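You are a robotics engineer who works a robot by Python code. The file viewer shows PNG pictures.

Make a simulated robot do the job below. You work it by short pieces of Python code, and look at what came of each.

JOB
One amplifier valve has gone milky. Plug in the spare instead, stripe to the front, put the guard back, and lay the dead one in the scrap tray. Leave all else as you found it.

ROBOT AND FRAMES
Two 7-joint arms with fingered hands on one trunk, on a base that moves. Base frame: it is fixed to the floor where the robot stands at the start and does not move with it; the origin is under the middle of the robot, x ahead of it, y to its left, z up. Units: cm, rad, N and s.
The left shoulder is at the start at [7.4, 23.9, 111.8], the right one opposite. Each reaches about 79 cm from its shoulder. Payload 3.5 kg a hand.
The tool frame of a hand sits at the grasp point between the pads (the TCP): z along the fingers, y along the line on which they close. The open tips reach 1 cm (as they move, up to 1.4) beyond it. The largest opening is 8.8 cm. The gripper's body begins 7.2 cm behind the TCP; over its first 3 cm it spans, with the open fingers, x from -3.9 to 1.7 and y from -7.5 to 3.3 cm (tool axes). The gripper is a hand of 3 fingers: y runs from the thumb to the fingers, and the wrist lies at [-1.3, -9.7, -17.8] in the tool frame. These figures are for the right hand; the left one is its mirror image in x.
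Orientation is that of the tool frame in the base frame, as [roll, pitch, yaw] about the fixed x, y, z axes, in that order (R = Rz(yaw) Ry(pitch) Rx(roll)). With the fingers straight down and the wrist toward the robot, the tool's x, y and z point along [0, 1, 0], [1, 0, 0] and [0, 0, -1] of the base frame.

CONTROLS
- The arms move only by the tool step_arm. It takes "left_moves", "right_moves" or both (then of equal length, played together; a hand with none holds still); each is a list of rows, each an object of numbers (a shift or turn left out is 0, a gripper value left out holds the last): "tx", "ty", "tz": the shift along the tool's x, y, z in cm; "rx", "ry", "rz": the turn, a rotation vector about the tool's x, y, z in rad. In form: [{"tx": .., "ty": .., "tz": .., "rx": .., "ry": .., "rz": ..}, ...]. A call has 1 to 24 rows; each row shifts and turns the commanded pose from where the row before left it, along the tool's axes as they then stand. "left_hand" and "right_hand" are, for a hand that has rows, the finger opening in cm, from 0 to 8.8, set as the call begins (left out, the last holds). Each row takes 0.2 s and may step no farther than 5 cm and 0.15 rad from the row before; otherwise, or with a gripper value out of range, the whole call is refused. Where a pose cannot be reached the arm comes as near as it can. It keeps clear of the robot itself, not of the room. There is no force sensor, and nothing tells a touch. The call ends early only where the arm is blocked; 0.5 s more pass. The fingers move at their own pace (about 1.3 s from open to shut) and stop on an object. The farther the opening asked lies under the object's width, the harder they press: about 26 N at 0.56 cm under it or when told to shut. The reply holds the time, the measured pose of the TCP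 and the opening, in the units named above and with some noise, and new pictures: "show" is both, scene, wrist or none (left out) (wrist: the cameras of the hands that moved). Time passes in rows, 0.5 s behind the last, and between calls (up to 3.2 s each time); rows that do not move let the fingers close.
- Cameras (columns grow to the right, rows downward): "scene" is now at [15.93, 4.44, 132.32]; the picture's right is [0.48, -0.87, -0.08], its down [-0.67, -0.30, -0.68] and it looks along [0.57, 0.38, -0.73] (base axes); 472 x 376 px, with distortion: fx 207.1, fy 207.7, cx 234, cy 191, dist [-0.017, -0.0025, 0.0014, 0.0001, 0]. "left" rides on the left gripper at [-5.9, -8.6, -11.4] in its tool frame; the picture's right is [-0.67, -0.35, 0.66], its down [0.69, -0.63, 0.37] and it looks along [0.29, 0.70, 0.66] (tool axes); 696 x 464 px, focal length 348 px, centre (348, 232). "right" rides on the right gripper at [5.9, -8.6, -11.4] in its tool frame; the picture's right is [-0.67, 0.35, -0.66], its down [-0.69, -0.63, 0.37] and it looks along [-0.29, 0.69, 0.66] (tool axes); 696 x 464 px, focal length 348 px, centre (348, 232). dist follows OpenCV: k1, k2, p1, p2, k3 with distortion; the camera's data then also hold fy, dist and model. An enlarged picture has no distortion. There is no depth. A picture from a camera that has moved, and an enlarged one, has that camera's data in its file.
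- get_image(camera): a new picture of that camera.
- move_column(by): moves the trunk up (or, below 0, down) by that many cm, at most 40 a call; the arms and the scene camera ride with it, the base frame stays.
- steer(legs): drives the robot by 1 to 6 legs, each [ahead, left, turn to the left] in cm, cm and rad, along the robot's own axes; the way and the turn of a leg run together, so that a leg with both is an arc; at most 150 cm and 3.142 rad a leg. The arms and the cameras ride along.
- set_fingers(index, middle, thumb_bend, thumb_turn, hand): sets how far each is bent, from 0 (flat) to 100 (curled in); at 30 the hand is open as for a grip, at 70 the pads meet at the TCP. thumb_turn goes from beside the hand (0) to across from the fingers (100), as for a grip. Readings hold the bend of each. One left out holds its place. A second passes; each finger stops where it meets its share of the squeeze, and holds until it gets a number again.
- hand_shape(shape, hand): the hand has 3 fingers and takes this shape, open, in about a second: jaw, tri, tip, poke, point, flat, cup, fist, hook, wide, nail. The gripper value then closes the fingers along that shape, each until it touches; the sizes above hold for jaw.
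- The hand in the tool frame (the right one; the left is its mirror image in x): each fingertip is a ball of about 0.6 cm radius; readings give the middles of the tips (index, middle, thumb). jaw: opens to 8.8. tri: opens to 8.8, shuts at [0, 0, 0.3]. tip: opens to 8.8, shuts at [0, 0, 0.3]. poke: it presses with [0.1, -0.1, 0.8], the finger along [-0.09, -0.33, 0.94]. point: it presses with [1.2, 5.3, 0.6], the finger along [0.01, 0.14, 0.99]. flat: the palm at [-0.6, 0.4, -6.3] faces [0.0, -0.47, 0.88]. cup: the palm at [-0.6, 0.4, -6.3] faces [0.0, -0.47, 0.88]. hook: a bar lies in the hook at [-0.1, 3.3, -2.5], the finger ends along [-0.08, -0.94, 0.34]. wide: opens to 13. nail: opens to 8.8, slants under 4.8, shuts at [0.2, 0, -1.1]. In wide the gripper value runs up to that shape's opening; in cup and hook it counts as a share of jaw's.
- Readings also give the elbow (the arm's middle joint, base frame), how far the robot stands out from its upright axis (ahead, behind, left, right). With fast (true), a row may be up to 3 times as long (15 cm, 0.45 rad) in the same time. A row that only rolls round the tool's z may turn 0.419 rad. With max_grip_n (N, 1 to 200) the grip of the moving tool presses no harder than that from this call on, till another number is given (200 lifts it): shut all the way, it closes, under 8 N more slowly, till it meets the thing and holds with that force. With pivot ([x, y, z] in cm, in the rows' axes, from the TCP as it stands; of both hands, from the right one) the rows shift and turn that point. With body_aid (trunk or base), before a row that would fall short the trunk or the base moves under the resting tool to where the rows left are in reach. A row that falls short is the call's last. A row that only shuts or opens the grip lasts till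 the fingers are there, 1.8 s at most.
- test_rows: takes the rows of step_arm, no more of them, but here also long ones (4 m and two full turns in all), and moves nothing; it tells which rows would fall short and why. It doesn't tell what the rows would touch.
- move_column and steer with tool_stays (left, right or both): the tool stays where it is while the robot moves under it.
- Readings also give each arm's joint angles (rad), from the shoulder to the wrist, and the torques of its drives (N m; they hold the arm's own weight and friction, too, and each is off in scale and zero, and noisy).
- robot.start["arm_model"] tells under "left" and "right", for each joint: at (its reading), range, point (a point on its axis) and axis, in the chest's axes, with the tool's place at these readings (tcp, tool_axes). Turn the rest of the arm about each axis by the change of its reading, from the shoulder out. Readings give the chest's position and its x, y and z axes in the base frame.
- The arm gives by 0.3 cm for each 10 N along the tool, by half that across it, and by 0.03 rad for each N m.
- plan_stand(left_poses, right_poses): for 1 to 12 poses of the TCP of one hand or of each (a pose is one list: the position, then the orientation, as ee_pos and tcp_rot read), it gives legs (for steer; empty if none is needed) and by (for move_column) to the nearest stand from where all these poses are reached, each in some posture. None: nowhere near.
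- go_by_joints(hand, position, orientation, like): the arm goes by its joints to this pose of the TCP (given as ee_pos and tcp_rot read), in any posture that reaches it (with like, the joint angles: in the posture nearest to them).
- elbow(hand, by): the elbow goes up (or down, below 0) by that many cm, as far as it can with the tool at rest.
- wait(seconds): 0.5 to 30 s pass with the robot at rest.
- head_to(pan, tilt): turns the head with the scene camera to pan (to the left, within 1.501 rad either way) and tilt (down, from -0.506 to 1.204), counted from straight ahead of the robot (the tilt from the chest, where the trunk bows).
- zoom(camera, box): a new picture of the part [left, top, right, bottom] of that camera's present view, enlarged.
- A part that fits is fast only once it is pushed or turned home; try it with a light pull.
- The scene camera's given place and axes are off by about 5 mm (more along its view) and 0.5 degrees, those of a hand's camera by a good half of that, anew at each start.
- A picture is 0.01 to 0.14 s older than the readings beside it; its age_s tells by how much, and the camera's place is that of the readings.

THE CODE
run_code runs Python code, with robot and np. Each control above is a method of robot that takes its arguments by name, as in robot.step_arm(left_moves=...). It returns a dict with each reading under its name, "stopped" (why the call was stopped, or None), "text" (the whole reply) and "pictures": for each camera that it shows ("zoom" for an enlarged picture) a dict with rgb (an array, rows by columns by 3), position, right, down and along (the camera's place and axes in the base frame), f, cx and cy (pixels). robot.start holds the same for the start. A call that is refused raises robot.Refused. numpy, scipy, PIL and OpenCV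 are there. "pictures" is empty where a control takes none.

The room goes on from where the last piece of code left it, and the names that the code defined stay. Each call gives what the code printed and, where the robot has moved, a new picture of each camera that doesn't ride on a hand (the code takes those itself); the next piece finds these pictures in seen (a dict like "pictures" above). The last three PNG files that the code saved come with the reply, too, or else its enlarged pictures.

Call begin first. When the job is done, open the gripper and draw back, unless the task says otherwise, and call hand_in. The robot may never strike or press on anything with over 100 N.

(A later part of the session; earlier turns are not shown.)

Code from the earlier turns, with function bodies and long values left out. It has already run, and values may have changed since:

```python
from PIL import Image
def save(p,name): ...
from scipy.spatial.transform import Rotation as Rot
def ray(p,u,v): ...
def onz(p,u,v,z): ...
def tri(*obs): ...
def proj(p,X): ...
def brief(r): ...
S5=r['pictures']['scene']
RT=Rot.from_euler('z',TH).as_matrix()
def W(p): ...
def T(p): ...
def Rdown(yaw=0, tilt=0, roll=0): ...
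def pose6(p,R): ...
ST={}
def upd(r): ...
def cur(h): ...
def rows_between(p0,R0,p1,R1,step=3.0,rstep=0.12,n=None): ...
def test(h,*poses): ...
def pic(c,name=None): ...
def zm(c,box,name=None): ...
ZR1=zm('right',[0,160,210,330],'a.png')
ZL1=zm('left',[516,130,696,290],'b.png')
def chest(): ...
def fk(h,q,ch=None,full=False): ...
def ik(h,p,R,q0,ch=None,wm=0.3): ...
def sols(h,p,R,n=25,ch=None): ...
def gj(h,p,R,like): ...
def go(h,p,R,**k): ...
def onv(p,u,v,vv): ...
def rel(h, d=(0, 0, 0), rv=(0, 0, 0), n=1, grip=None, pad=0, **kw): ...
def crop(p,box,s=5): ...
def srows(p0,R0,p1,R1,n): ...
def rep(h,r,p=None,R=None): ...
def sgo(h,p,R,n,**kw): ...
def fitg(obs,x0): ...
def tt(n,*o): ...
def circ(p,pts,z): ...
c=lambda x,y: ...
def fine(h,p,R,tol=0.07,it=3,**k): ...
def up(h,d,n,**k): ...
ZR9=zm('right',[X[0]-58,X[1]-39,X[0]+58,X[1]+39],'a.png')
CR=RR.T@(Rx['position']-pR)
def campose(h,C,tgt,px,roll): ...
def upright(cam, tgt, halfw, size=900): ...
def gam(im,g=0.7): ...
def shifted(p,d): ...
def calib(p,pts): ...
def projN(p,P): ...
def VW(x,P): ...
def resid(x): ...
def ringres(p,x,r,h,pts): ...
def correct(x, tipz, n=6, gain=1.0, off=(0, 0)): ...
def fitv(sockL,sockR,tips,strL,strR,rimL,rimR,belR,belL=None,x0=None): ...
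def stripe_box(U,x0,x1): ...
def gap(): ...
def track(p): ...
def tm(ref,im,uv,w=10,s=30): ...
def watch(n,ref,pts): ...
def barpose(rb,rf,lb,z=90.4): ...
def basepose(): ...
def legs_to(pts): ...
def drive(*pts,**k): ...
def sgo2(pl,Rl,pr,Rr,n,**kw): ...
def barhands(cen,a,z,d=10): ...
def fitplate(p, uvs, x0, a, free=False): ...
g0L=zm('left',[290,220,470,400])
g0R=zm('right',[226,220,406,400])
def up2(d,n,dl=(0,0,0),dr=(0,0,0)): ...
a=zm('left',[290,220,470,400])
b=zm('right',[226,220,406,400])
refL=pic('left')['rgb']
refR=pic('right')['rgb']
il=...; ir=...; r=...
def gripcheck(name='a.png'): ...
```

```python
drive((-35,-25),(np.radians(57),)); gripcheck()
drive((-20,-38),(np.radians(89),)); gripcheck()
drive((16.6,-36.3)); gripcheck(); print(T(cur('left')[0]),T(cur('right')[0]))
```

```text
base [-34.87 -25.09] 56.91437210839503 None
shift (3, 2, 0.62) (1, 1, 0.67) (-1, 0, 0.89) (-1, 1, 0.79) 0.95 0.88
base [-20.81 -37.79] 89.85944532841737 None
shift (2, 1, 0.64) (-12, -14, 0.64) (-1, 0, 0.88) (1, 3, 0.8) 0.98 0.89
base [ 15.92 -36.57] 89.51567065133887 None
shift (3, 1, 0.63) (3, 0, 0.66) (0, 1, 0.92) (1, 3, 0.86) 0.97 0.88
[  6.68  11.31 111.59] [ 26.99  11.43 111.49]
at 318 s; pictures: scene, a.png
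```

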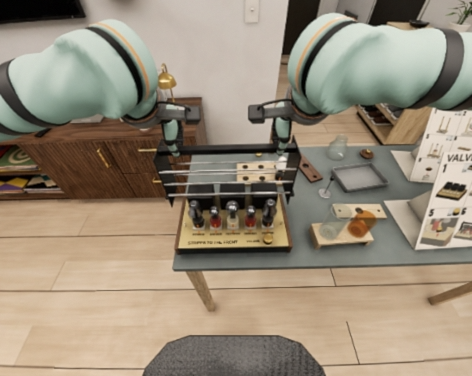

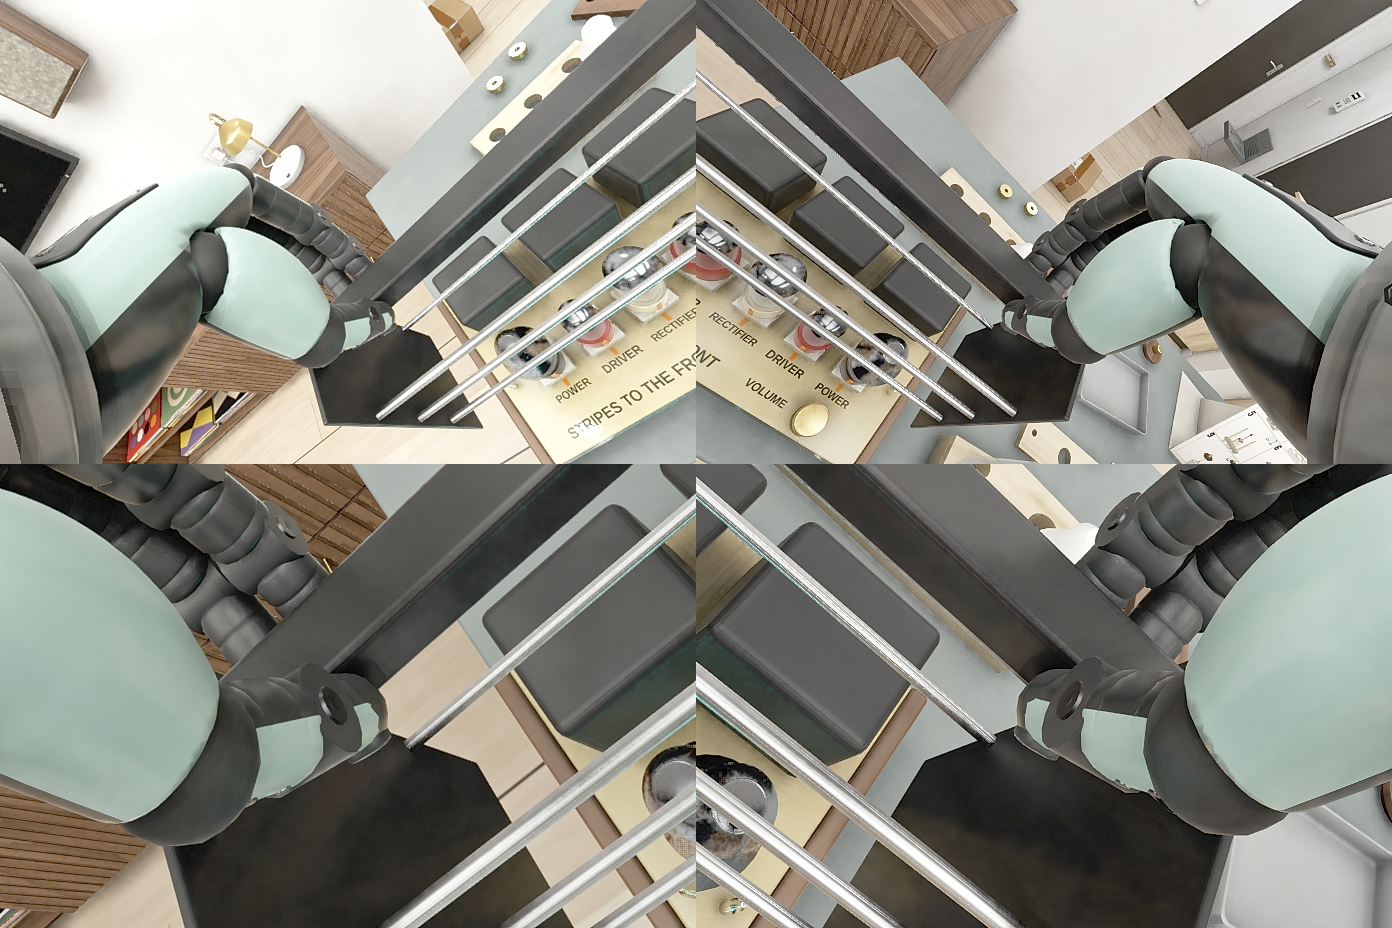

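```python
EL=zm('left',[365,315,545,435]); ER=zm('right',[130,315,310,435])
EL2=zm('left',[295,295,505,435]); ER2=zm('right',[190,295,400,435])
Image.fromarray(gam(np.hstack([EL['rgb'],ER['rgb']]),0.7)).save('a.png')
Image.fromarray(gam(np.hstack([EL2['rgb'],ER2['rgb']]),0.6)).save('b.png')
zm('scene',[150,140,310,260],'c.png')
```

```text
at 318 s; pictures: a.png, b.png, c.png
```

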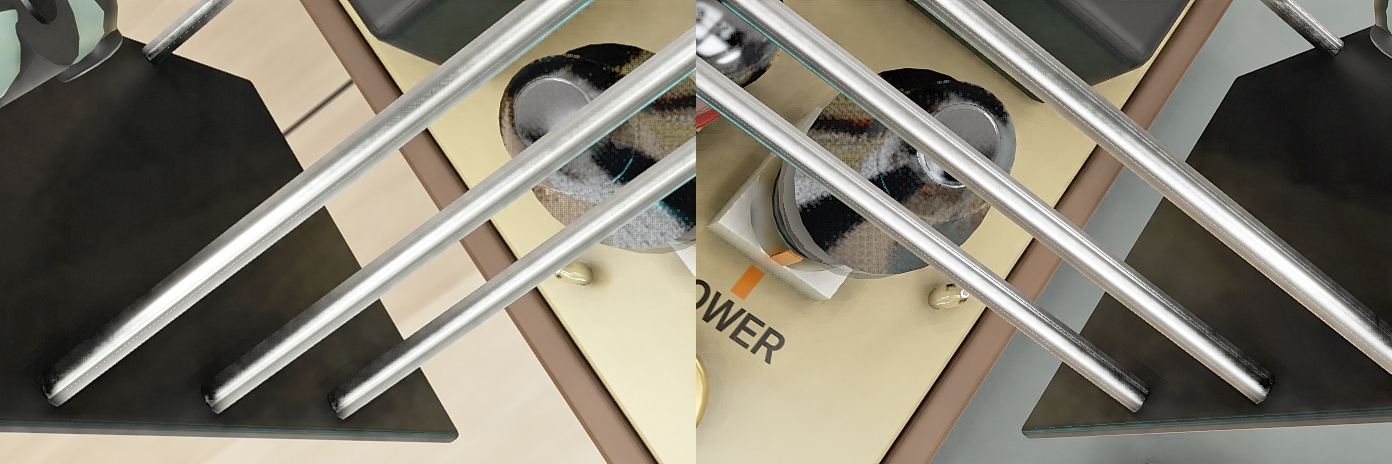

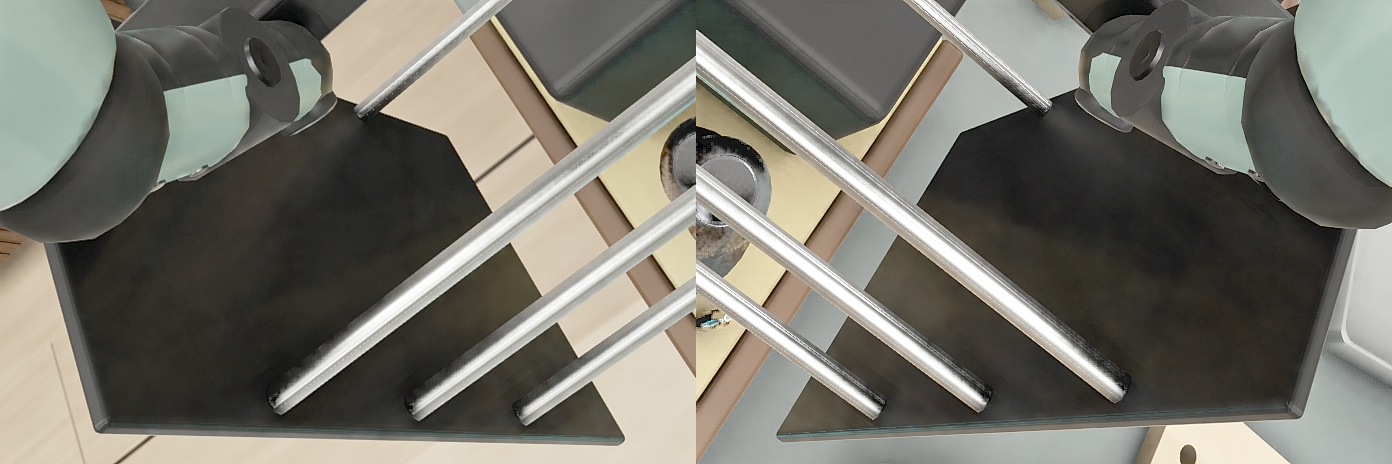

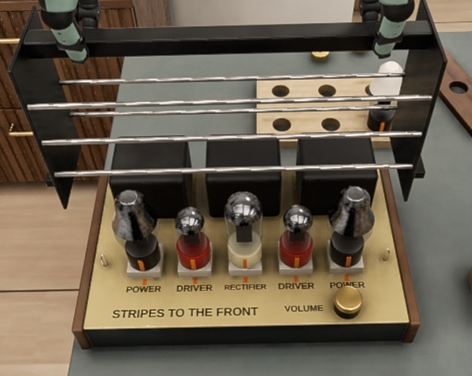

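```python
def platebot(x):
    R=Rot.from_euler('x',x[3]).as_matrix(); return x[:3]+R@np.array([0,0,-14.2])
l=fitplate(EL2,[None,(108,426),(623,438),(447,135)],[3.3,11.3,112],0.3,True); r_=fitplate(ER2,[None,(594,412),(82,434),(265,132)],[30.3,11.4,112],0.3,True)
print('bottoms',platebot(l),platebot(r_))
zl=111.59+0.5-14.2; zr=111.49+0.7-14.2
print('L bottom corners',T(onz(EL2,623,438,zl)),T(onz(EL2,447,135,zl)),'top',T(onz(EL2,108,426,zl+14.2)))
print('R bottom corners',T(onz(ER2,82,434,zr)),T(onz(ER2,265,132,zr)),'top',T(onz(ER2,594,412,zr+14.2)))
print('pinL base',T(onz(EL,579,274,81.7)),'valveL top',T(onz(EL,552,115,93.1)))
print('pinR base',T(onz(ER,246,297,81.9)),'tip',T(onz(ER,271,292,83.63)),'sock',T(onz(ER,133,297,83.0)),T(onz(ER,21,221,83.0)),'valveR top',T(onz(ER,266,142,93.3)))
print('old pinL',T(onz(ZL1,422,345,83.5)),T(onz(ZL1,422,345,83.7)),'old pinR',T(onz(ZR1,233,316,83.63)))
print('old seated plates',T(onz(ZL1,577,429,81.8)),T(onz(ZL1,362,272,81.8)),T(onz(ZR1,89,397,81.9)),T(onz(ZR1,291,241,81.9)))
```

```text
[  3.52  11.   112.22] roll -0.8831411306064325 [ 0.5 -0.5  1.5  0.8 -2.8  0.1  0. ]
[ 30.29  11.25 112.23] roll -0.8239151938745156 [ 0.4  0.3 -0.  -1.2 -0.8  0.9  0. ]
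bottoms [ 3.52 10.78 98.02] [30.29 11.05 98.04]
L bottom corners [ 3.45  7.34 97.89] [ 3.53 14.27 97.89] top [  3.37   7.58 112.09]
R bottom corners [30.36  7.55 97.99] [30.28 14.57 97.99] top [ 30.38   7.8  112.19]
pinL base [ 2.83 11.79 81.7 ] valveL top [ 7.05 11.91 93.1 ]
pinR base [32.12 12.08 81.9 ] tip [32.15 12.11 83.63] sock [29.44 10.38 83.  ] [26.08 10.35 83.  ] valveR top [27.58 11.94 93.3 ]
old pinL [ 2.81 11.83 83.5 ] [ 2.78 11.75 83.7 ] old pinR [32.03 12.15 83.63]
old seated plates [ 3.79  8.2  81.8 ] [ 3.71 15.38 81.8 ] [31.05  8.54 81.9 ] [31.13 15.69 81.9 ]
at 318 s; pictures: none, as the robot has not moved
```

```python
up2((0.56,1.03,-1.5),5)
up2((0,0,-5),8)
def endviews():
    global EL,ER,EL2,ER2
    EL2=zm('left',[295,280,535,440]); ER2=zm('right',[160,280,400,440])
    Image.fromarray(gam(np.hstack([EL2['rgb'],ER2['rgb']]),0.65)).save('a.png')
    s=zm('scene',[150,165,310,265]); Image.fromarray(gam(s['rgb'],0.8)).resize((944,752),Image.BICUBIC).save('b.png')
endviews()
```

```text
left t 319.2 at [  7.28  12.36 109.89] err [ 0.04  0.02 -0.2 ] rot [0.001, -0.001, -0.004] open 0.97 
right t 319.2 at [ 27.43  12.59 109.97] err [-0.12  0.13 -0.02] rot [-0.0, -0.0, 0.002] open 0.88 
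  tq [14.4, 6.31, 5.85, 0.06, -0.88, -1.46, -0.07] [9.75, 5.14, 7.17, -2.27, -0.64, -0.73, -0.2]
left t 321.2 at [  7.29  12.2  105.15] err [ 0.01 -0.17  0.26] rot [-0.0, 0.002, 0.0] open 0.97 
right t 321.2 at [ 27.61  12.31 105.06] err [ 0.18 -0.28  0.09] rot [0.0, 0.0, -0.002] open 0.88 
  tq [14.33, 5.92, 5.9, 0.44, -0.83, -1.34, -0.07] [10.06, 5.73, 7.33, -1.2, -0.54, -0.64, -0.19]
at 321 s; pictures: scene, a.png, b.png
```

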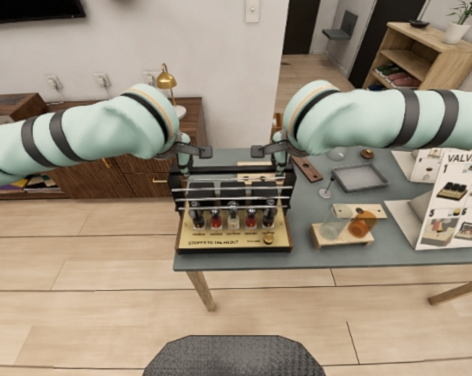

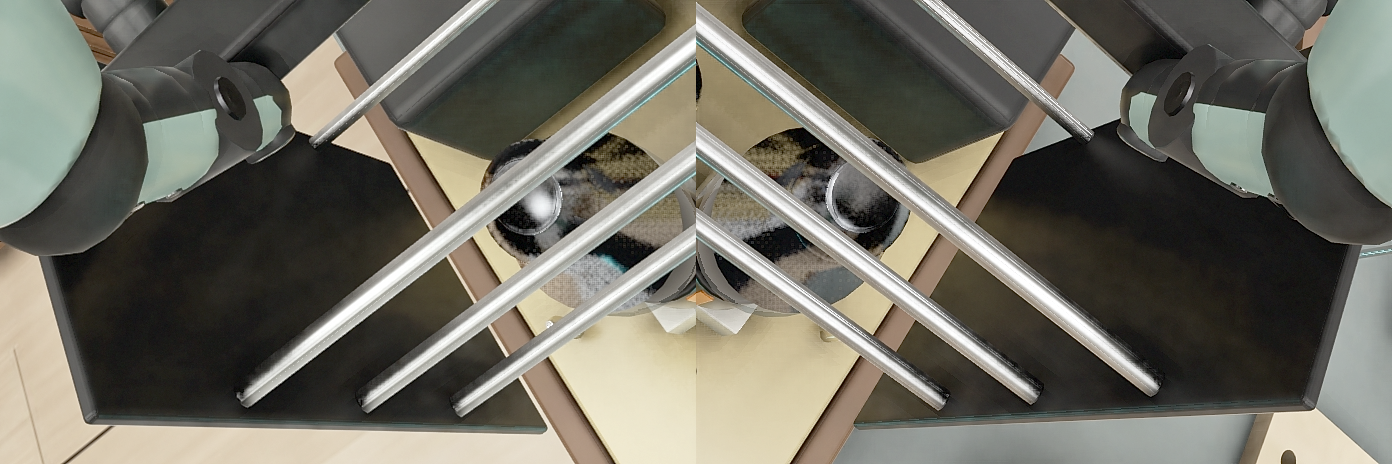

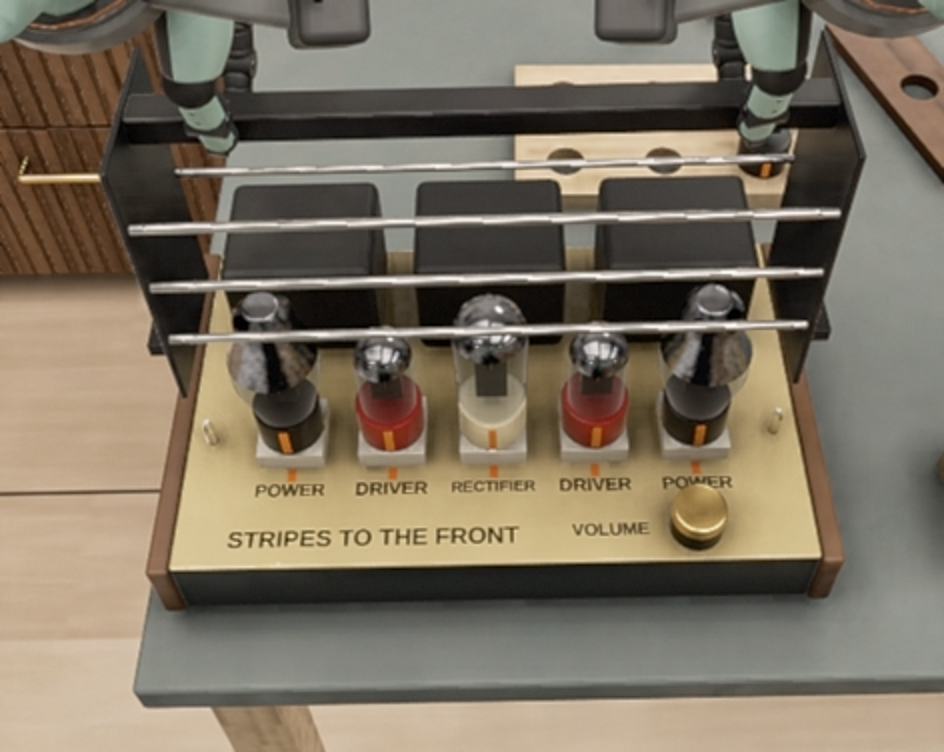

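```python
l=fitplate(EL2,[None,(93,418),(546,428),(391,163)],[4,12,105.5],0.5,True); r_=fitplate(ER2,[None,(607,405),(159,425),(317,157)],[30.8,12,105.5],0.5,True)
print('bottoms',platebot(l),platebot(r_),'pinL tip',T(onz(EL2,549,324,83.5)))
print('sockL FL',T(onz(EL2,668,334,82.8)),'sockR FR',T(onz(ER2,39,333,83.0)))
```

```text
[  3.99  12.01 105.71] roll -1.1821185856582679 [ 0.4 -0.4  1.3  0.6 -2.4  0.1  0. ]
[ 30.83  12.29 105.83] roll -0.6851805902806242 [ 0.5  0.2 -1.2 -2.1  0.3  2.1  0. ]
bottoms [ 3.99 11.71 91.51] [30.83 12.12 91.63] pinL tip [ 2.78 11.83 83.5 ]
sockL FL [ 5.4  10.08 82.8 ] sockR FR [29.47 10.45 83.  ]
at 321 s; pictures: none, as the robot has not moved
```

```python
up2((0.06,0.08,-4),8,dl=(0.09,0,0),dr=(-0.09,0,0))
up2((0,0,-3.1),7)
endviews()
a=upright('scene',[2.7,12,84],4,500); b=upright('scene',[32.1,12,84],4,500); Image.fromarray(gam(np.hstack([a['rgb'],b['rgb']]),0.6)).save('c.png')
```

```text
left t 323.9 at [  7.17  12.33 100.95] err [-0.27  0.05 -0.2 ] rot [0.0, 0.0, 0.0] open 0.96 
right t 323.9 at [ 27.29  12.41 101.02] err [-0.3   0.02 -0.04] rot [0.0, -0.001, -0.0] open 0.88 
  tq [16.05, 3.98, 6.38, 1.07, -0.63, -0.46, 0.05] [11.18, 3.76, 8.87, -0.74, -0.39, -0.19, -0.17]
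left t 325.7 at [ 7.19 12.31 97.83] err [ 0.03 -0.02 -0.02] rot [0.001, -0.001, 0.003] open 0.96 
right t 325.7 at [27.39 12.49 97.89] err [ 0.1   0.08 -0.03] rot [-0.0, 0.0, 0.002] open 0.89 
  tq [15.63, 4.61, 6.28, 1.59, -0.59, -0.62, 0.01] [10.91, 5.02, 8.74, -0.27, -0.46, -0.23, -0.12]
at 326 s; pictures: scene, a.png, b.png, c.png
```

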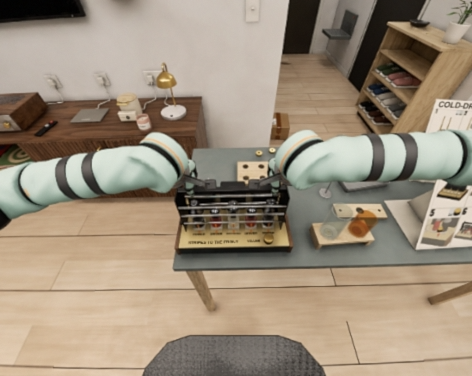

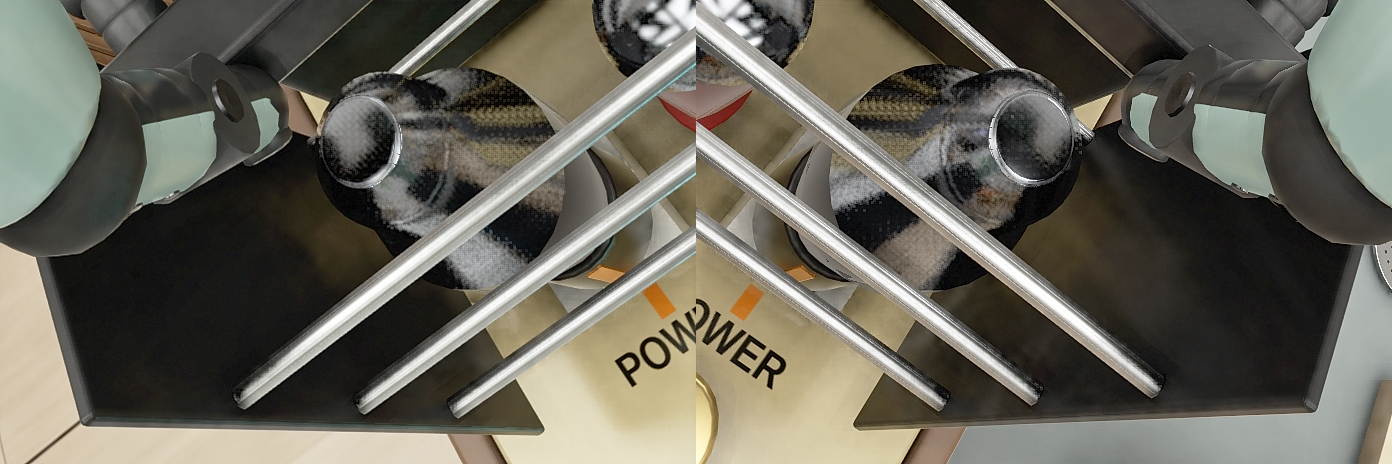

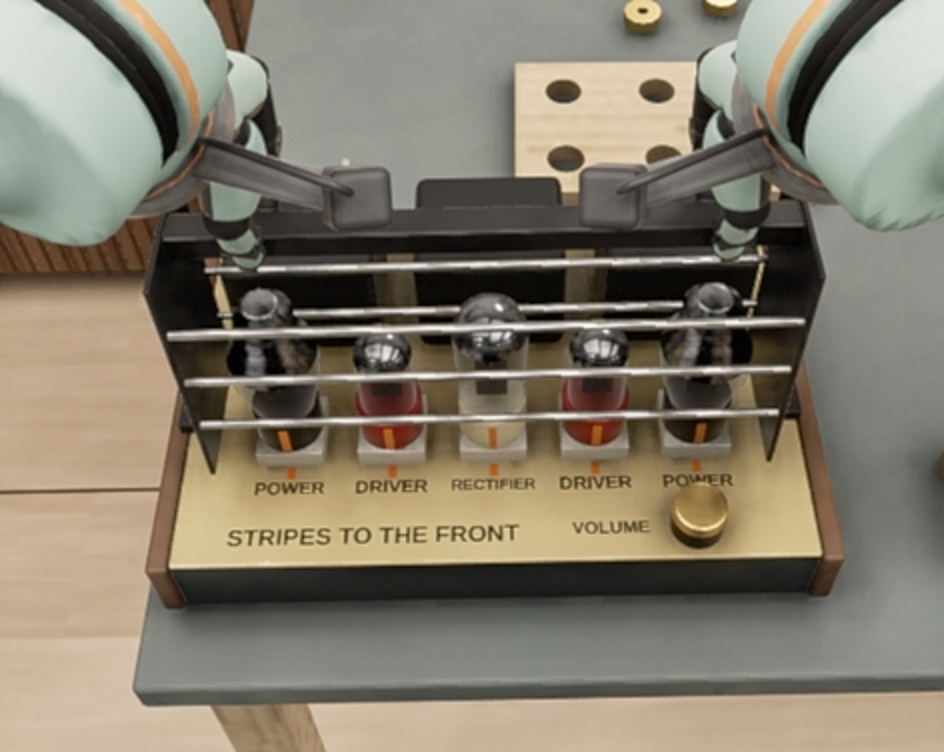

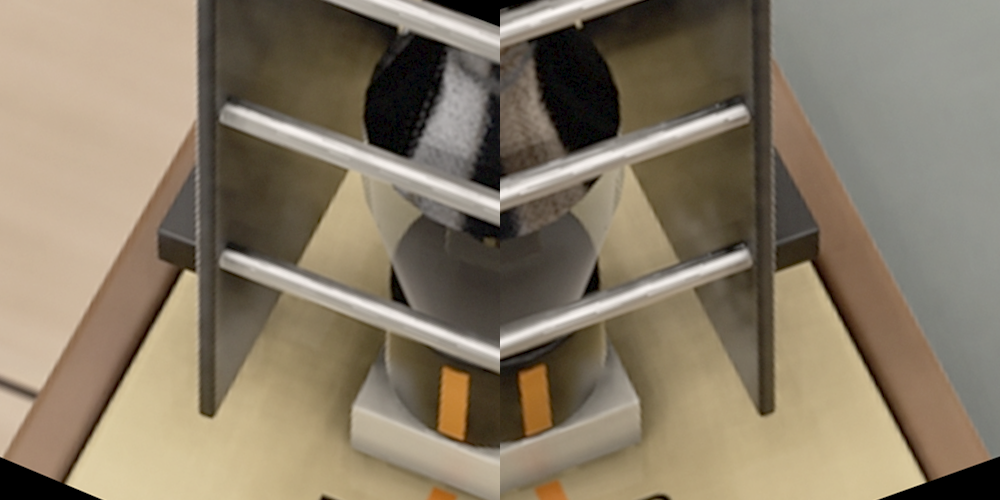

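```python
zl=97.83+0.55-14.2; zr=97.89+0.75-14.2
fl=T(onz(EL2,543,429,zl)); fr=T(onz(ER2,159,426,zr)); ml=T(onz(EL2,659,301,81.7)); mr=T(onz(ER2,51,302,81.9))
print(fl,fr,'marks',ml,mr)
print('plate-mark now',fl-ml,fr-mr)
print('earlier marks',T(onz(ZL1,648,321,81.7)),T(onz(ZR1,41,288,81.9)),T(onz(ZR9,196,406,81.9)))
print('seated plate-mark',T(onz(ZL1,579,429,81.7))-T(onz(ZL1,648,321,81.7)),T(onz(ZR1,87,397,81.9))-T(onz(ZR1,41,288,81.9)))
```

```text
[ 3.81  8.22 84.18] [30.7   8.5  84.44] marks [ 7.07  9.54 81.7 ] [27.66  9.78 81.9 ]
plate-mark now [-3.26 -1.32  2.48] [ 3.04 -1.28  2.54]
earlier marks [ 7.11  9.36 81.7 ] [27.8  10.13 81.9 ] [27.72  9.79 81.9 ]
seated plate-mark [-3.28 -1.16  0.  ] [ 3.22 -1.62  0.  ]
at 326 s; pictures: none, as the robot has not moved
```

```python
up2((0.13,0,-0.5),3)
up2((0,0,-0.8),5)
up2((0,0,-0.7),5)
endviews()
```

```text
left t 326.7 at [ 7.46 12.3  97.31] err [ 0.13 -0.01 -0.02] rot [0.001, 0.0, -0.002] open 0.96 
right t 326.7 at [27.55 12.41 97.34] err [ 0.03 -0.09 -0.05] rot [-0.0, 0.001, -0.0] open 0.89 
  tq [14.42, 6.14, 6.05, 1.5, -0.84, -0.9, -0.03] [10.61, 4.95, 7.72, -0.27, -0.5, -0.47, -0.15]
left t 327.8 at [ 7.3  12.27 96.51] err [-0.16 -0.04  0.  ] rot [-0.0, 0.002, 0.0] open 0.96 
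right t 327.8 at [27.44 12.36 96.59] err [-0.11 -0.05  0.05] rot [0.0, 0.0, 0.0] open 0.89 
  tq [14.31, 5.27, 6.18, 1.4, -0.79, -0.78, -0.03] [10.87, 4.8, 7.93, -0.47, -0.45, -0.44, -0.12]
left t 329.1 at [ 7.28 12.3  95.76] err [-0.01  0.03 -0.05] rot [0.0, -0.002, -0.0] open 0.95 
right t 329.1 at [27.33 12.48 95.93] err [-0.11  0.12  0.04] rot [0.0, 0.0, 0.0] open 0.89 
  tq [15.32, 4.88, 6.33, 1.57, -0.7, -0.82, 0.0] [10.73, 5.52, 8.26, -0.13, -0.44, -0.39, -0.15]
at 329 s; pictures: scene, a.png, b.png
```

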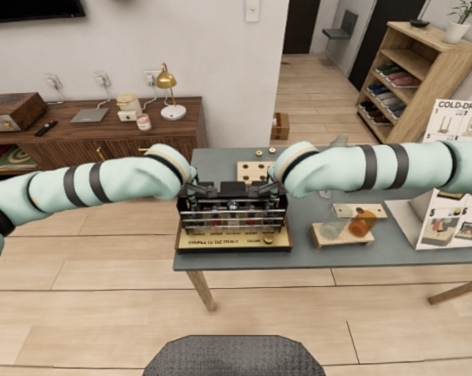

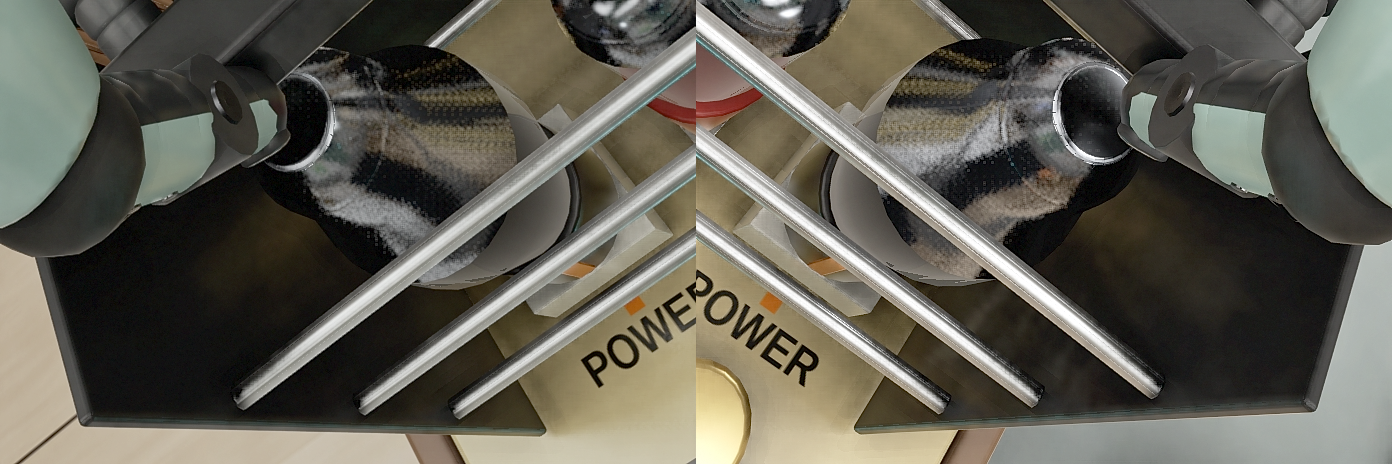

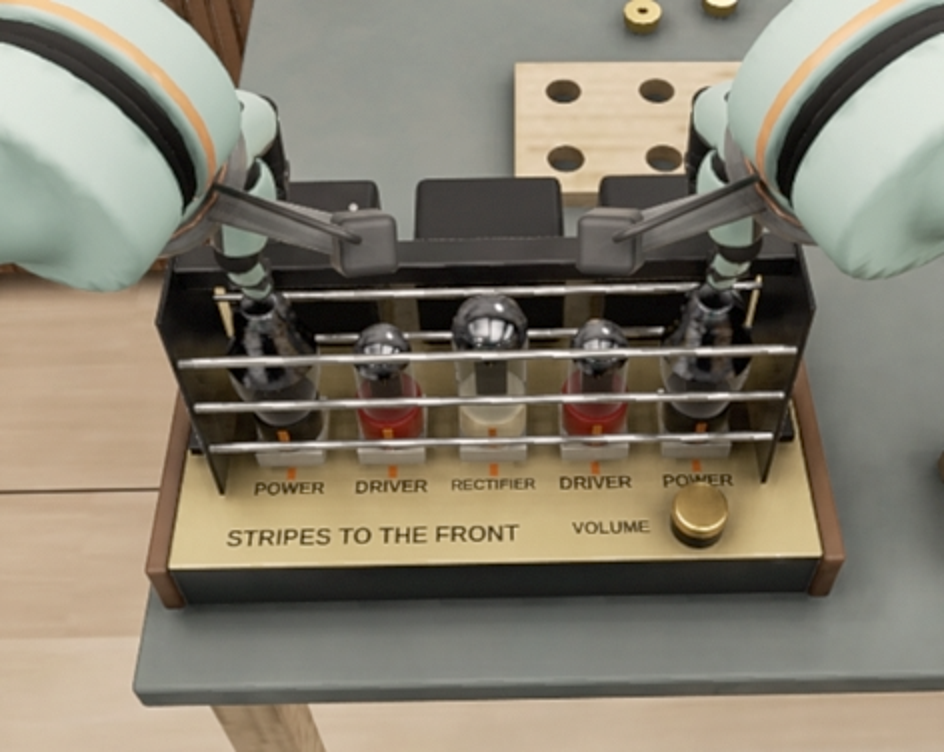

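```python
up2((0,0,-0.35),3)
up2((0,0,-0.3),3)
endviews()
```

```text
left t 330.2 at [ 7.49 12.46 95.49] err [0.21 0.16 0.08] rot [0.0, -0.001, 0.002] open 0.95 
right t 330.2 at [27.51 12.48 95.49] err [ 0.17  0.   -0.09] rot [0.0, -0.001, -0.002] open 0.89 
  tq [13.78, 4.49, 5.51, 1.58, -0.25, -0.09, 0.02] [10.99, 3.95, 8.42, 0.16, -0.43, -0.01, -0.09]
left t 331.3 at [ 7.32 12.26 95.51] err [-0.17 -0.2   0.32] rot [0.0, -0.001, 0.0] open 0.96 
right t 331.3 at [27.44 12.27 95.38] err [-0.07 -0.21  0.19] rot [0.001, 0.001, 0.002] open 0.93 
  tq [11.6, 4.79, 3.25, 0.74, -0.23, -0.7, -0.05] [9.14, 4.35, 6.0, -0.03, -0.16, -0.31, -0.12]
at 331 s; pictures: scene, a.png, b.png
```

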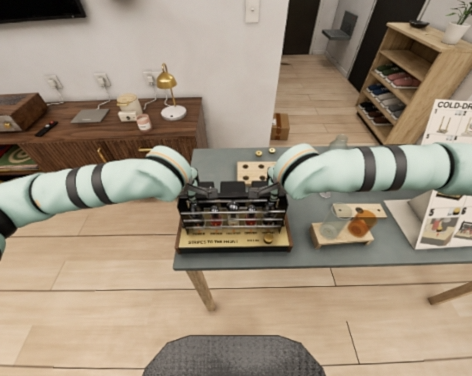

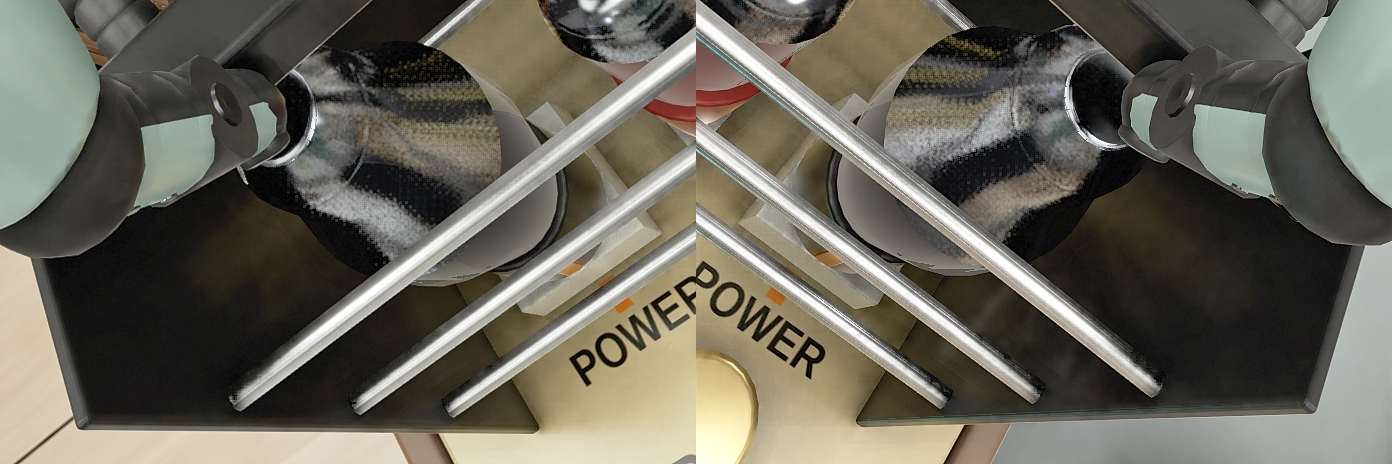

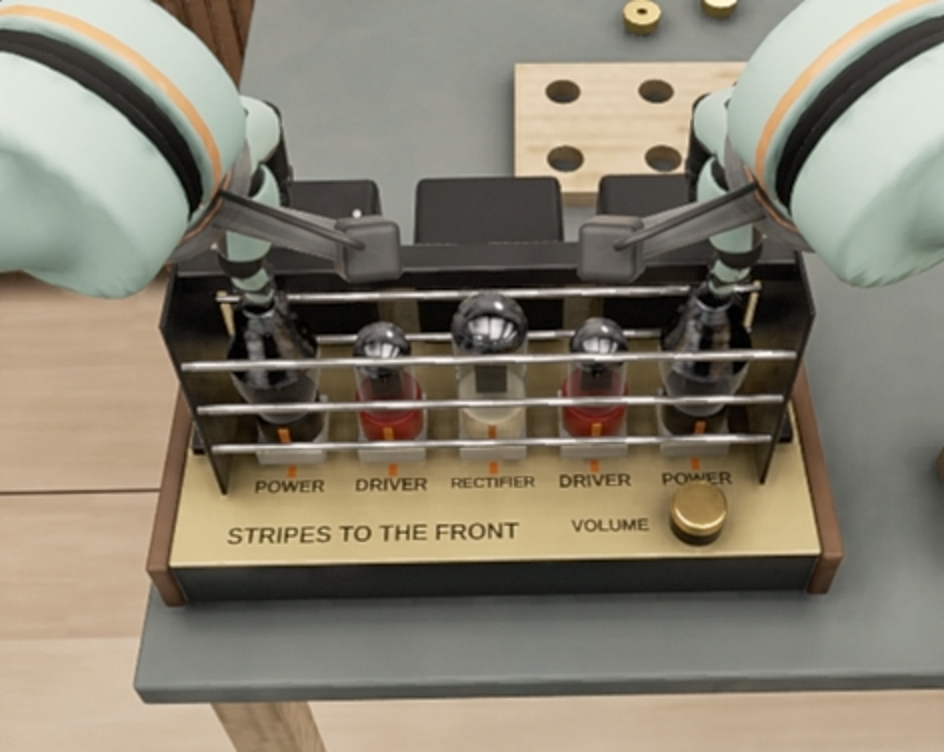

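```python
up2((0,0,0.2),2)
r=upd(robot.step_arm(left_moves=[dict(tx=0.)]*4,right_moves=[dict(tx=0.)]*4,left_hand=3.0,right_hand=3.0))
up2((0,0,3),5)
up2((0,0,7),6)
sgo2(W([-8.2,8.25,106]),Rdown(),W([42,10.4,106]),Rdown(),10)
a=upright('left',[2.7,12,83],3,600); b=upright('right',[32.1,12,83],3,600); Image.fromarray(gam(np.hstack([a['rgb'],b['rgb']]),0.7)).save('a.png')
s=zm('scene',[160,165,310,265]); Image.fromarray(gam(s['rgb'],0.8)).resize((944,752),Image.BICUBIC).save('b.png')
pic('right','c.png')
```

```text
left t 332.1 at [ 7.29 12.31 95.54] err [-0.03  0.05 -0.17] rot [-0.0, -0.0, -0.003] open 0.96 
right t 332.1 at [27.42 12.32 95.41] err [-0.02  0.06 -0.17] rot [-0.001, -0.0, -0.002] open 0.93 
  tq [11.4, 6.09, 4.14, 0.93, -0.5, -0.86, -0.04] [10.43, 4.2, 7.2, 0.3, -0.28, -0.11, -0.11]
left t 335.3 at [ 7.27 12.29 98.34] err [-0.05 -0.06 -0.04] rot [0.0, -0.0, 0.002] open 3.0 
right t 335.3 at [27.61 12.34 98.49] err [ 0.12 -0.05  0.11] rot [0.0, -0.001, 0.0] open 2.86 
  tq [13.73, 3.49, 5.58, 1.61, -0.34, -0.12, 0.04] [10.66, 3.69, 7.78, -0.01, -0.25, -0.01, -0.11]
left t 336.9 at [  7.17  12.35 105.35] err [-0.1   0.05  0.01] rot [-0.0, 0.001, -0.0] open 3.0 
right t 336.9 at [ 27.49  12.46 105.42] err [-0.12  0.12 -0.07] rot [0.0, 0.0, 0.0] open 2.86 
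  tq [14.49, 4.47, 5.52, 1.16, -0.29, -0.17, 0.08] [10.32, 4.24, 7.65, -0.9, -0.29, -0.11, -0.04]
left t 339.4 at [ -7.8    8.07 105.98] err [ 0.4  -0.18 -0.02] rot [0.001, 0.004, 0.004] open 3.0 
right t 339.4 at [ 41.88  10.22 106.08] err [-0.12 -0.18  0.08] rot [0.002, 0.0, 0.001] open 2.86
at 339 s; pictures: scene, a.png, b.png, c.png
```

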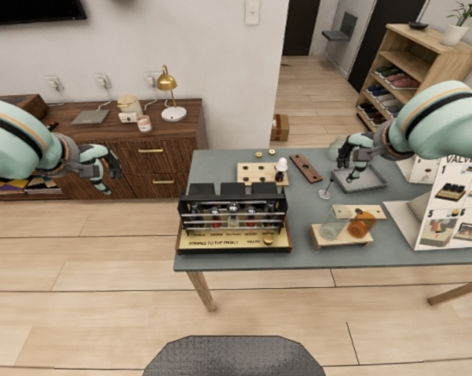

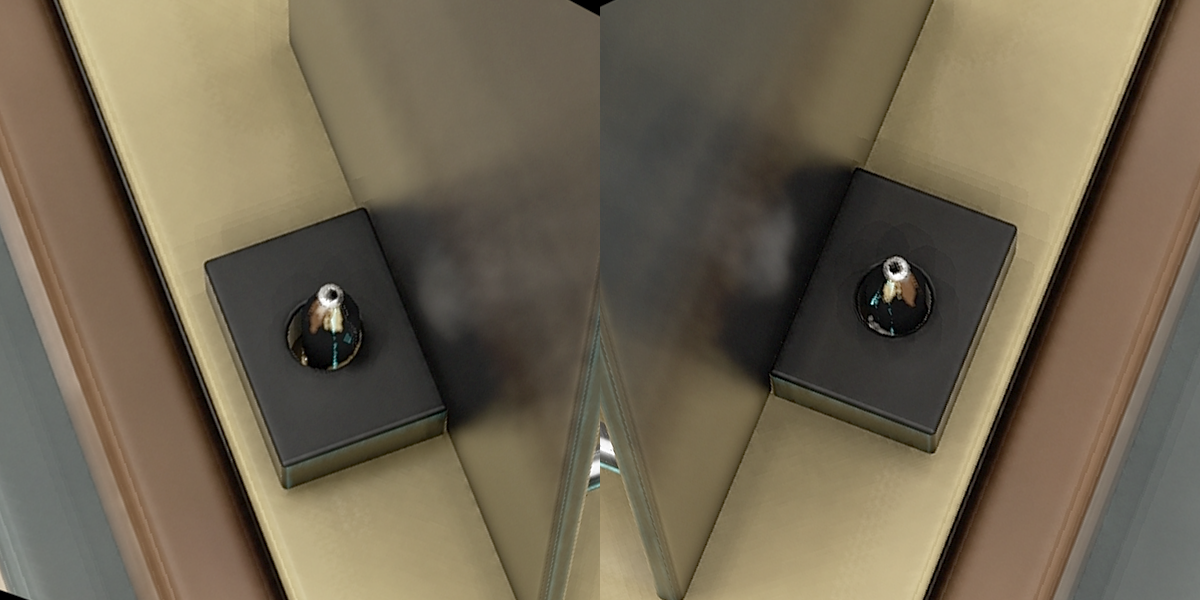

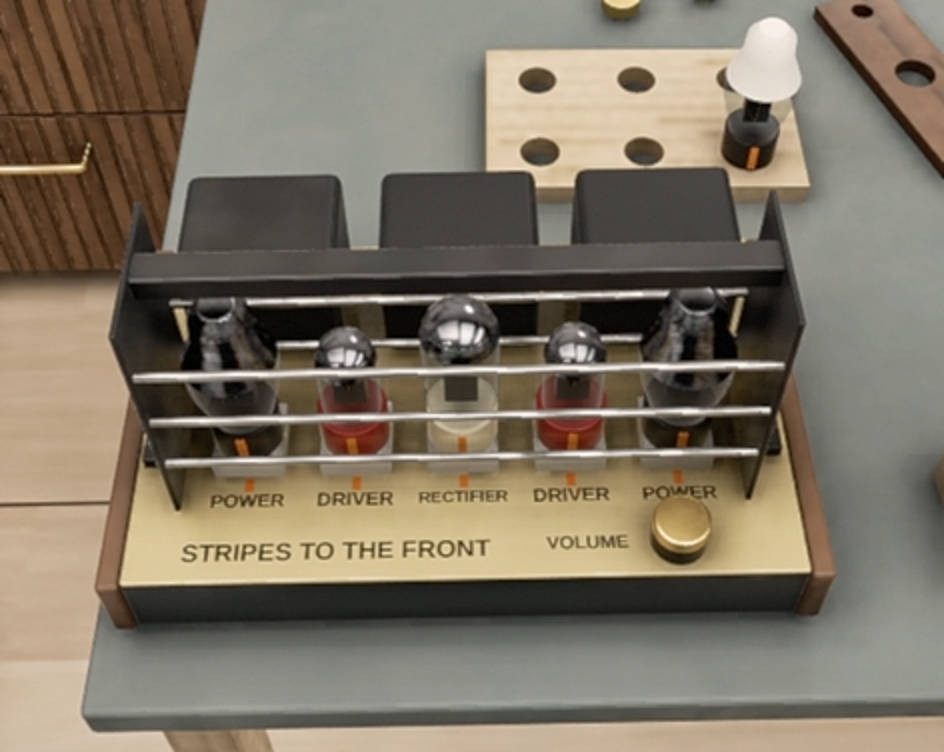

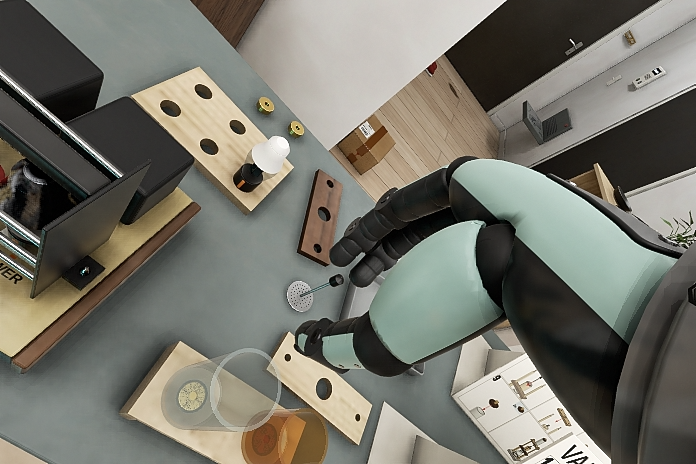

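```python
sgo2(W([-8.2,8.25,112]),Rdown(),W([40,10.4,112]),Rdown(),5)
drive((34,-36),(np.radians(90),))
drive((34,-25))
r=upd(robot.move_column(by=-4))
r=upd(robot.head_to(pan=-0.55,tilt=0.6)); Sx=r['pictures']['scene']
X=proj(Sx,W([68,35,77])); Zt=zm('scene',[X[0]-50,X[1]-40,X[0]+50,X[1]+40],'a.png')
X=proj(Sx,W([115,30,85])); zm('scene',[X[0]-80,X[1]-65,X[0]+80,X[1]+65],'b.png')
pic('right','c.png'); print(T(cur('right')[0]),T(cur('left')[0]))
```

```text
left t 341.4 at [ -8.49   8.43 111.94] err [-0.29  0.18 -0.06] rot [0.002, 0.001, -0.002] open 3.0 
right t 341.4 at [ 40.34  10.5  112.05] err [0.34 0.1  0.05] rot [-0.0, -0.002, 0.001] open 2.86 
base [ 35.03 -36.11] 89.63026221036503 None
base [ 33.86 -24.66] 89.91674110793043 None
[ 57.24  22.15 107.9 ] [  8.49  19.67 107.68]
at 348 s; pictures: scene, a.png, b.png, c.png
```

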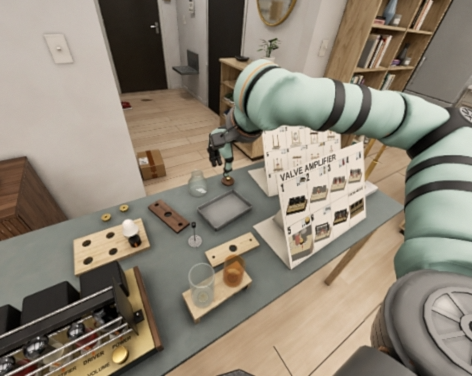

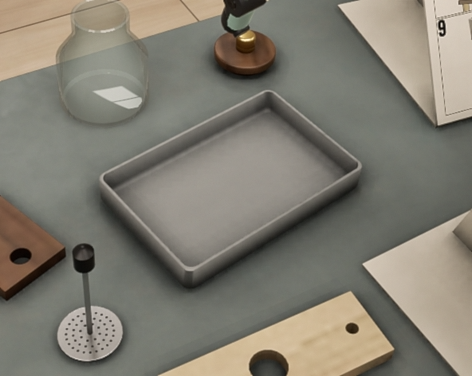

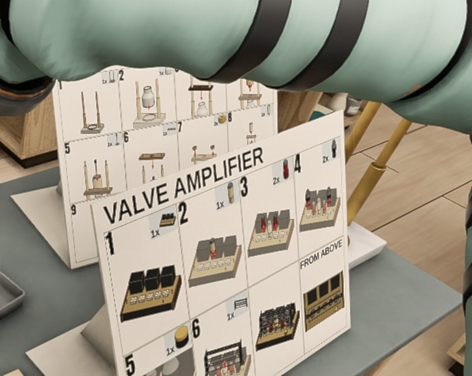

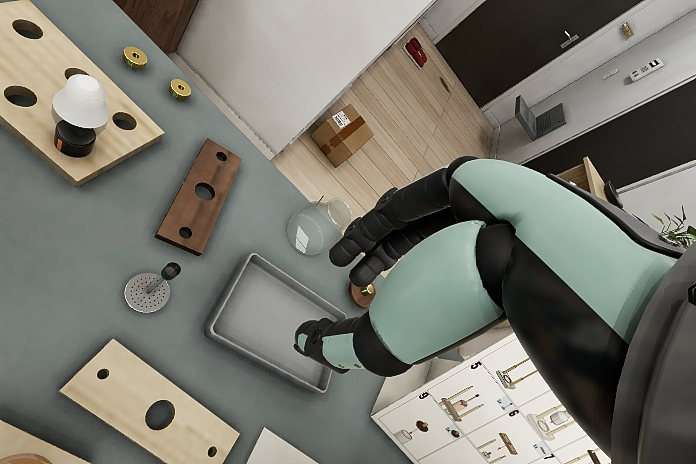

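```python
Rt=pic('right')
tt('tray BL',(Zt,100,178),(Rt,251,253)); tt('tray FL',(Zt,188,271),(Rt,205,333))
print([T(onz(Zt,*uv,78.7)) for uv in [(100,178),(268,91),(361,166),(188,271)]])
tt('plunger top',(Zt,83,251),(Rt,173,267))
tt('card TL',(Sx,276,175),(S5,365,182)); tt('card BL',(Sx,291,268),(S5,355,261))
print('card base',T(onz(Sx,253,227,76.6)),T(onz(Zt,362,265,76.6)),'card2 base',T(onz(Zt,337,4,76.6)),T(onz(Zt,437,125,76.6)))
tt('dead top',(Rt,84,88),(Sx,128,222))
Image.fromarray(crop(Sx,(240,120,340,280),5)).save('a.png')
```

```text
tray BL [57.82 39.18 79.49] [0.08, 0.08]
tray FL [59.25 27.25 80.61] [0.11, 0.11]
[array([58.04, 39.95, 78.7 ]), array([75.31, 42.91, 78.7 ]), array([77.37, 31.54, 78.7 ]), array([59.88, 28.61, 78.7 ])]
plunger top [52.07 28.32 85.73] [0.04, 0.04]
card TL [ 74.75  21.6  101.52] [0.32, 0.32]
card BL [73.88  5.25 77.22] [0.27, 0.27]
card base [72.65 24.05 76.6 ] [72.72 24.33 76.6 ] card2 base [90.06 53.28 76.6 ] [87.97 34.15 76.6 ]
dead top [35.61 34.92 88.19] [0.34, 0.34]
at 348 s; pictures: a.png
```

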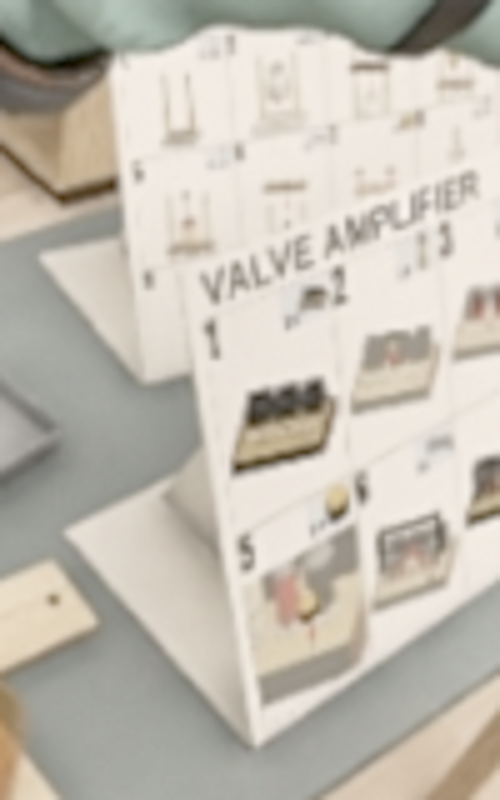

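```python
go('right',W([52,22,108]),Rdown(),grip=6.4)
drive((27,-25))
def Rlean(yaw,lean):
    # lean>0: wrist leans to the hand's right (tool -x side)
    return Rdown(yaw=np.radians(yaw))@Rot.from_euler('y',np.radians(lean)).as_matrix()
Rp=Rlean(10,45); Rq=Rlean(22,-40)
print('z axis pick',RT.T@Rp[:,2],'place',RT.T@Rq[:,2])
Pp=W([35.55,35.1,83.55]); Pq=W([67.6,35.9,79.3])
q=np.array(ST['right_joint angles'])
for n,p,R in [('pre',Pp-9*Rp[:,2],Rp),('pick',Pp,Rp),('lift',Pp+[0,0,14],Rp),('mid',W([55,36,99]),Rlean(16,0)),('over',Pq+[0,0,14],Rq),('place',Pq,Rq)]:
    q,e,m=ik('right',p,R,q); f=fk('right',q,full=True)
    print(n,q,'e %.2f m %.2f'%(e,m),'elbow',T(f[2][3]),'wrist',T(p+R@[-1.3,-9.7,-17.8]),'cam',T(p+R@CR))
test('right',(Pp-9*Rp[:,2]+[0,0,6],Rp),(Pp-9*Rp[:,2],Rp),(Pp,Rp),(Pp+[0,0,14],Rp),(W([55,36,99]),Rlean(16,0)),(Pq+[0,0,14],Rq),(Pq,Rq))
```

```text
right at [ 51.95  22.12 108.07] err [-0.05  0.12  0.07] rot [0.003, -0.001, -0.002] open 6.43
base [ 26.7  -25.16] 89.51567065133887 None
z axis pick [-0.7  -0.12 -0.71] place [ 0.6   0.24 -0.77]
pre [ 0.81  0.72 -0.43  1.46  1.65 -1.09  0.76] e 0.00 m 1.06 elbow [67.73  2.84 96.99] wrist [ 56.8   29.   101.58] cam [ 47.24  28.27 102.06]
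pick [ 0.77  0.55 -0.5   1.41  1.43 -0.96  0.75] e 0.00 m 0.95 elbow [63.55  2.35 93.46] wrist [50.53 27.89 95.22] cam [40.97 27.16 95.7 ]
lift [ 0.96  0.72 -0.5   1.61  1.54 -1.18  1.12] e 0.00 m 0.90 elbow [66.53  5.91 99.97] wrist [ 50.53  27.89 109.22] cam [ 40.97  27.16 109.7 ]
mid [ 1.24  1.21 -0.88  1.66  1.62 -1.32  0.83] e 0.00 m 0.86 elbow [ 74.82   3.41 113.01] wrist [ 58.92  27.03 116.8 ] cam [ 51.85  25.99 110.39]
over [ 0.99  1.29 -0.89  1.79  0.93 -1.29  0.67] e 0.00 m 0.72 elbow [ 77.52  -0.77 110.07] wrist [ 61.55  22.99 107.77] cam [59.98 23.38 98.31]
place [ 0.67  0.98 -0.7   1.56  0.52 -1.11  0.56] e 0.00 m 0.95 elbow [74.06 -2.35 98.89] wrist [61.55 22.99 93.77] cam [59.98 23.38 84.31]
10 rows: every row is in reach
right fingertips at the last pose, as now bent (base frame): [[94.2, 47.2, 78.9], [95.1, 47.8, 79.9], [98.9, 41.1, 79.3]]
at 351 s; pictures: scene
```

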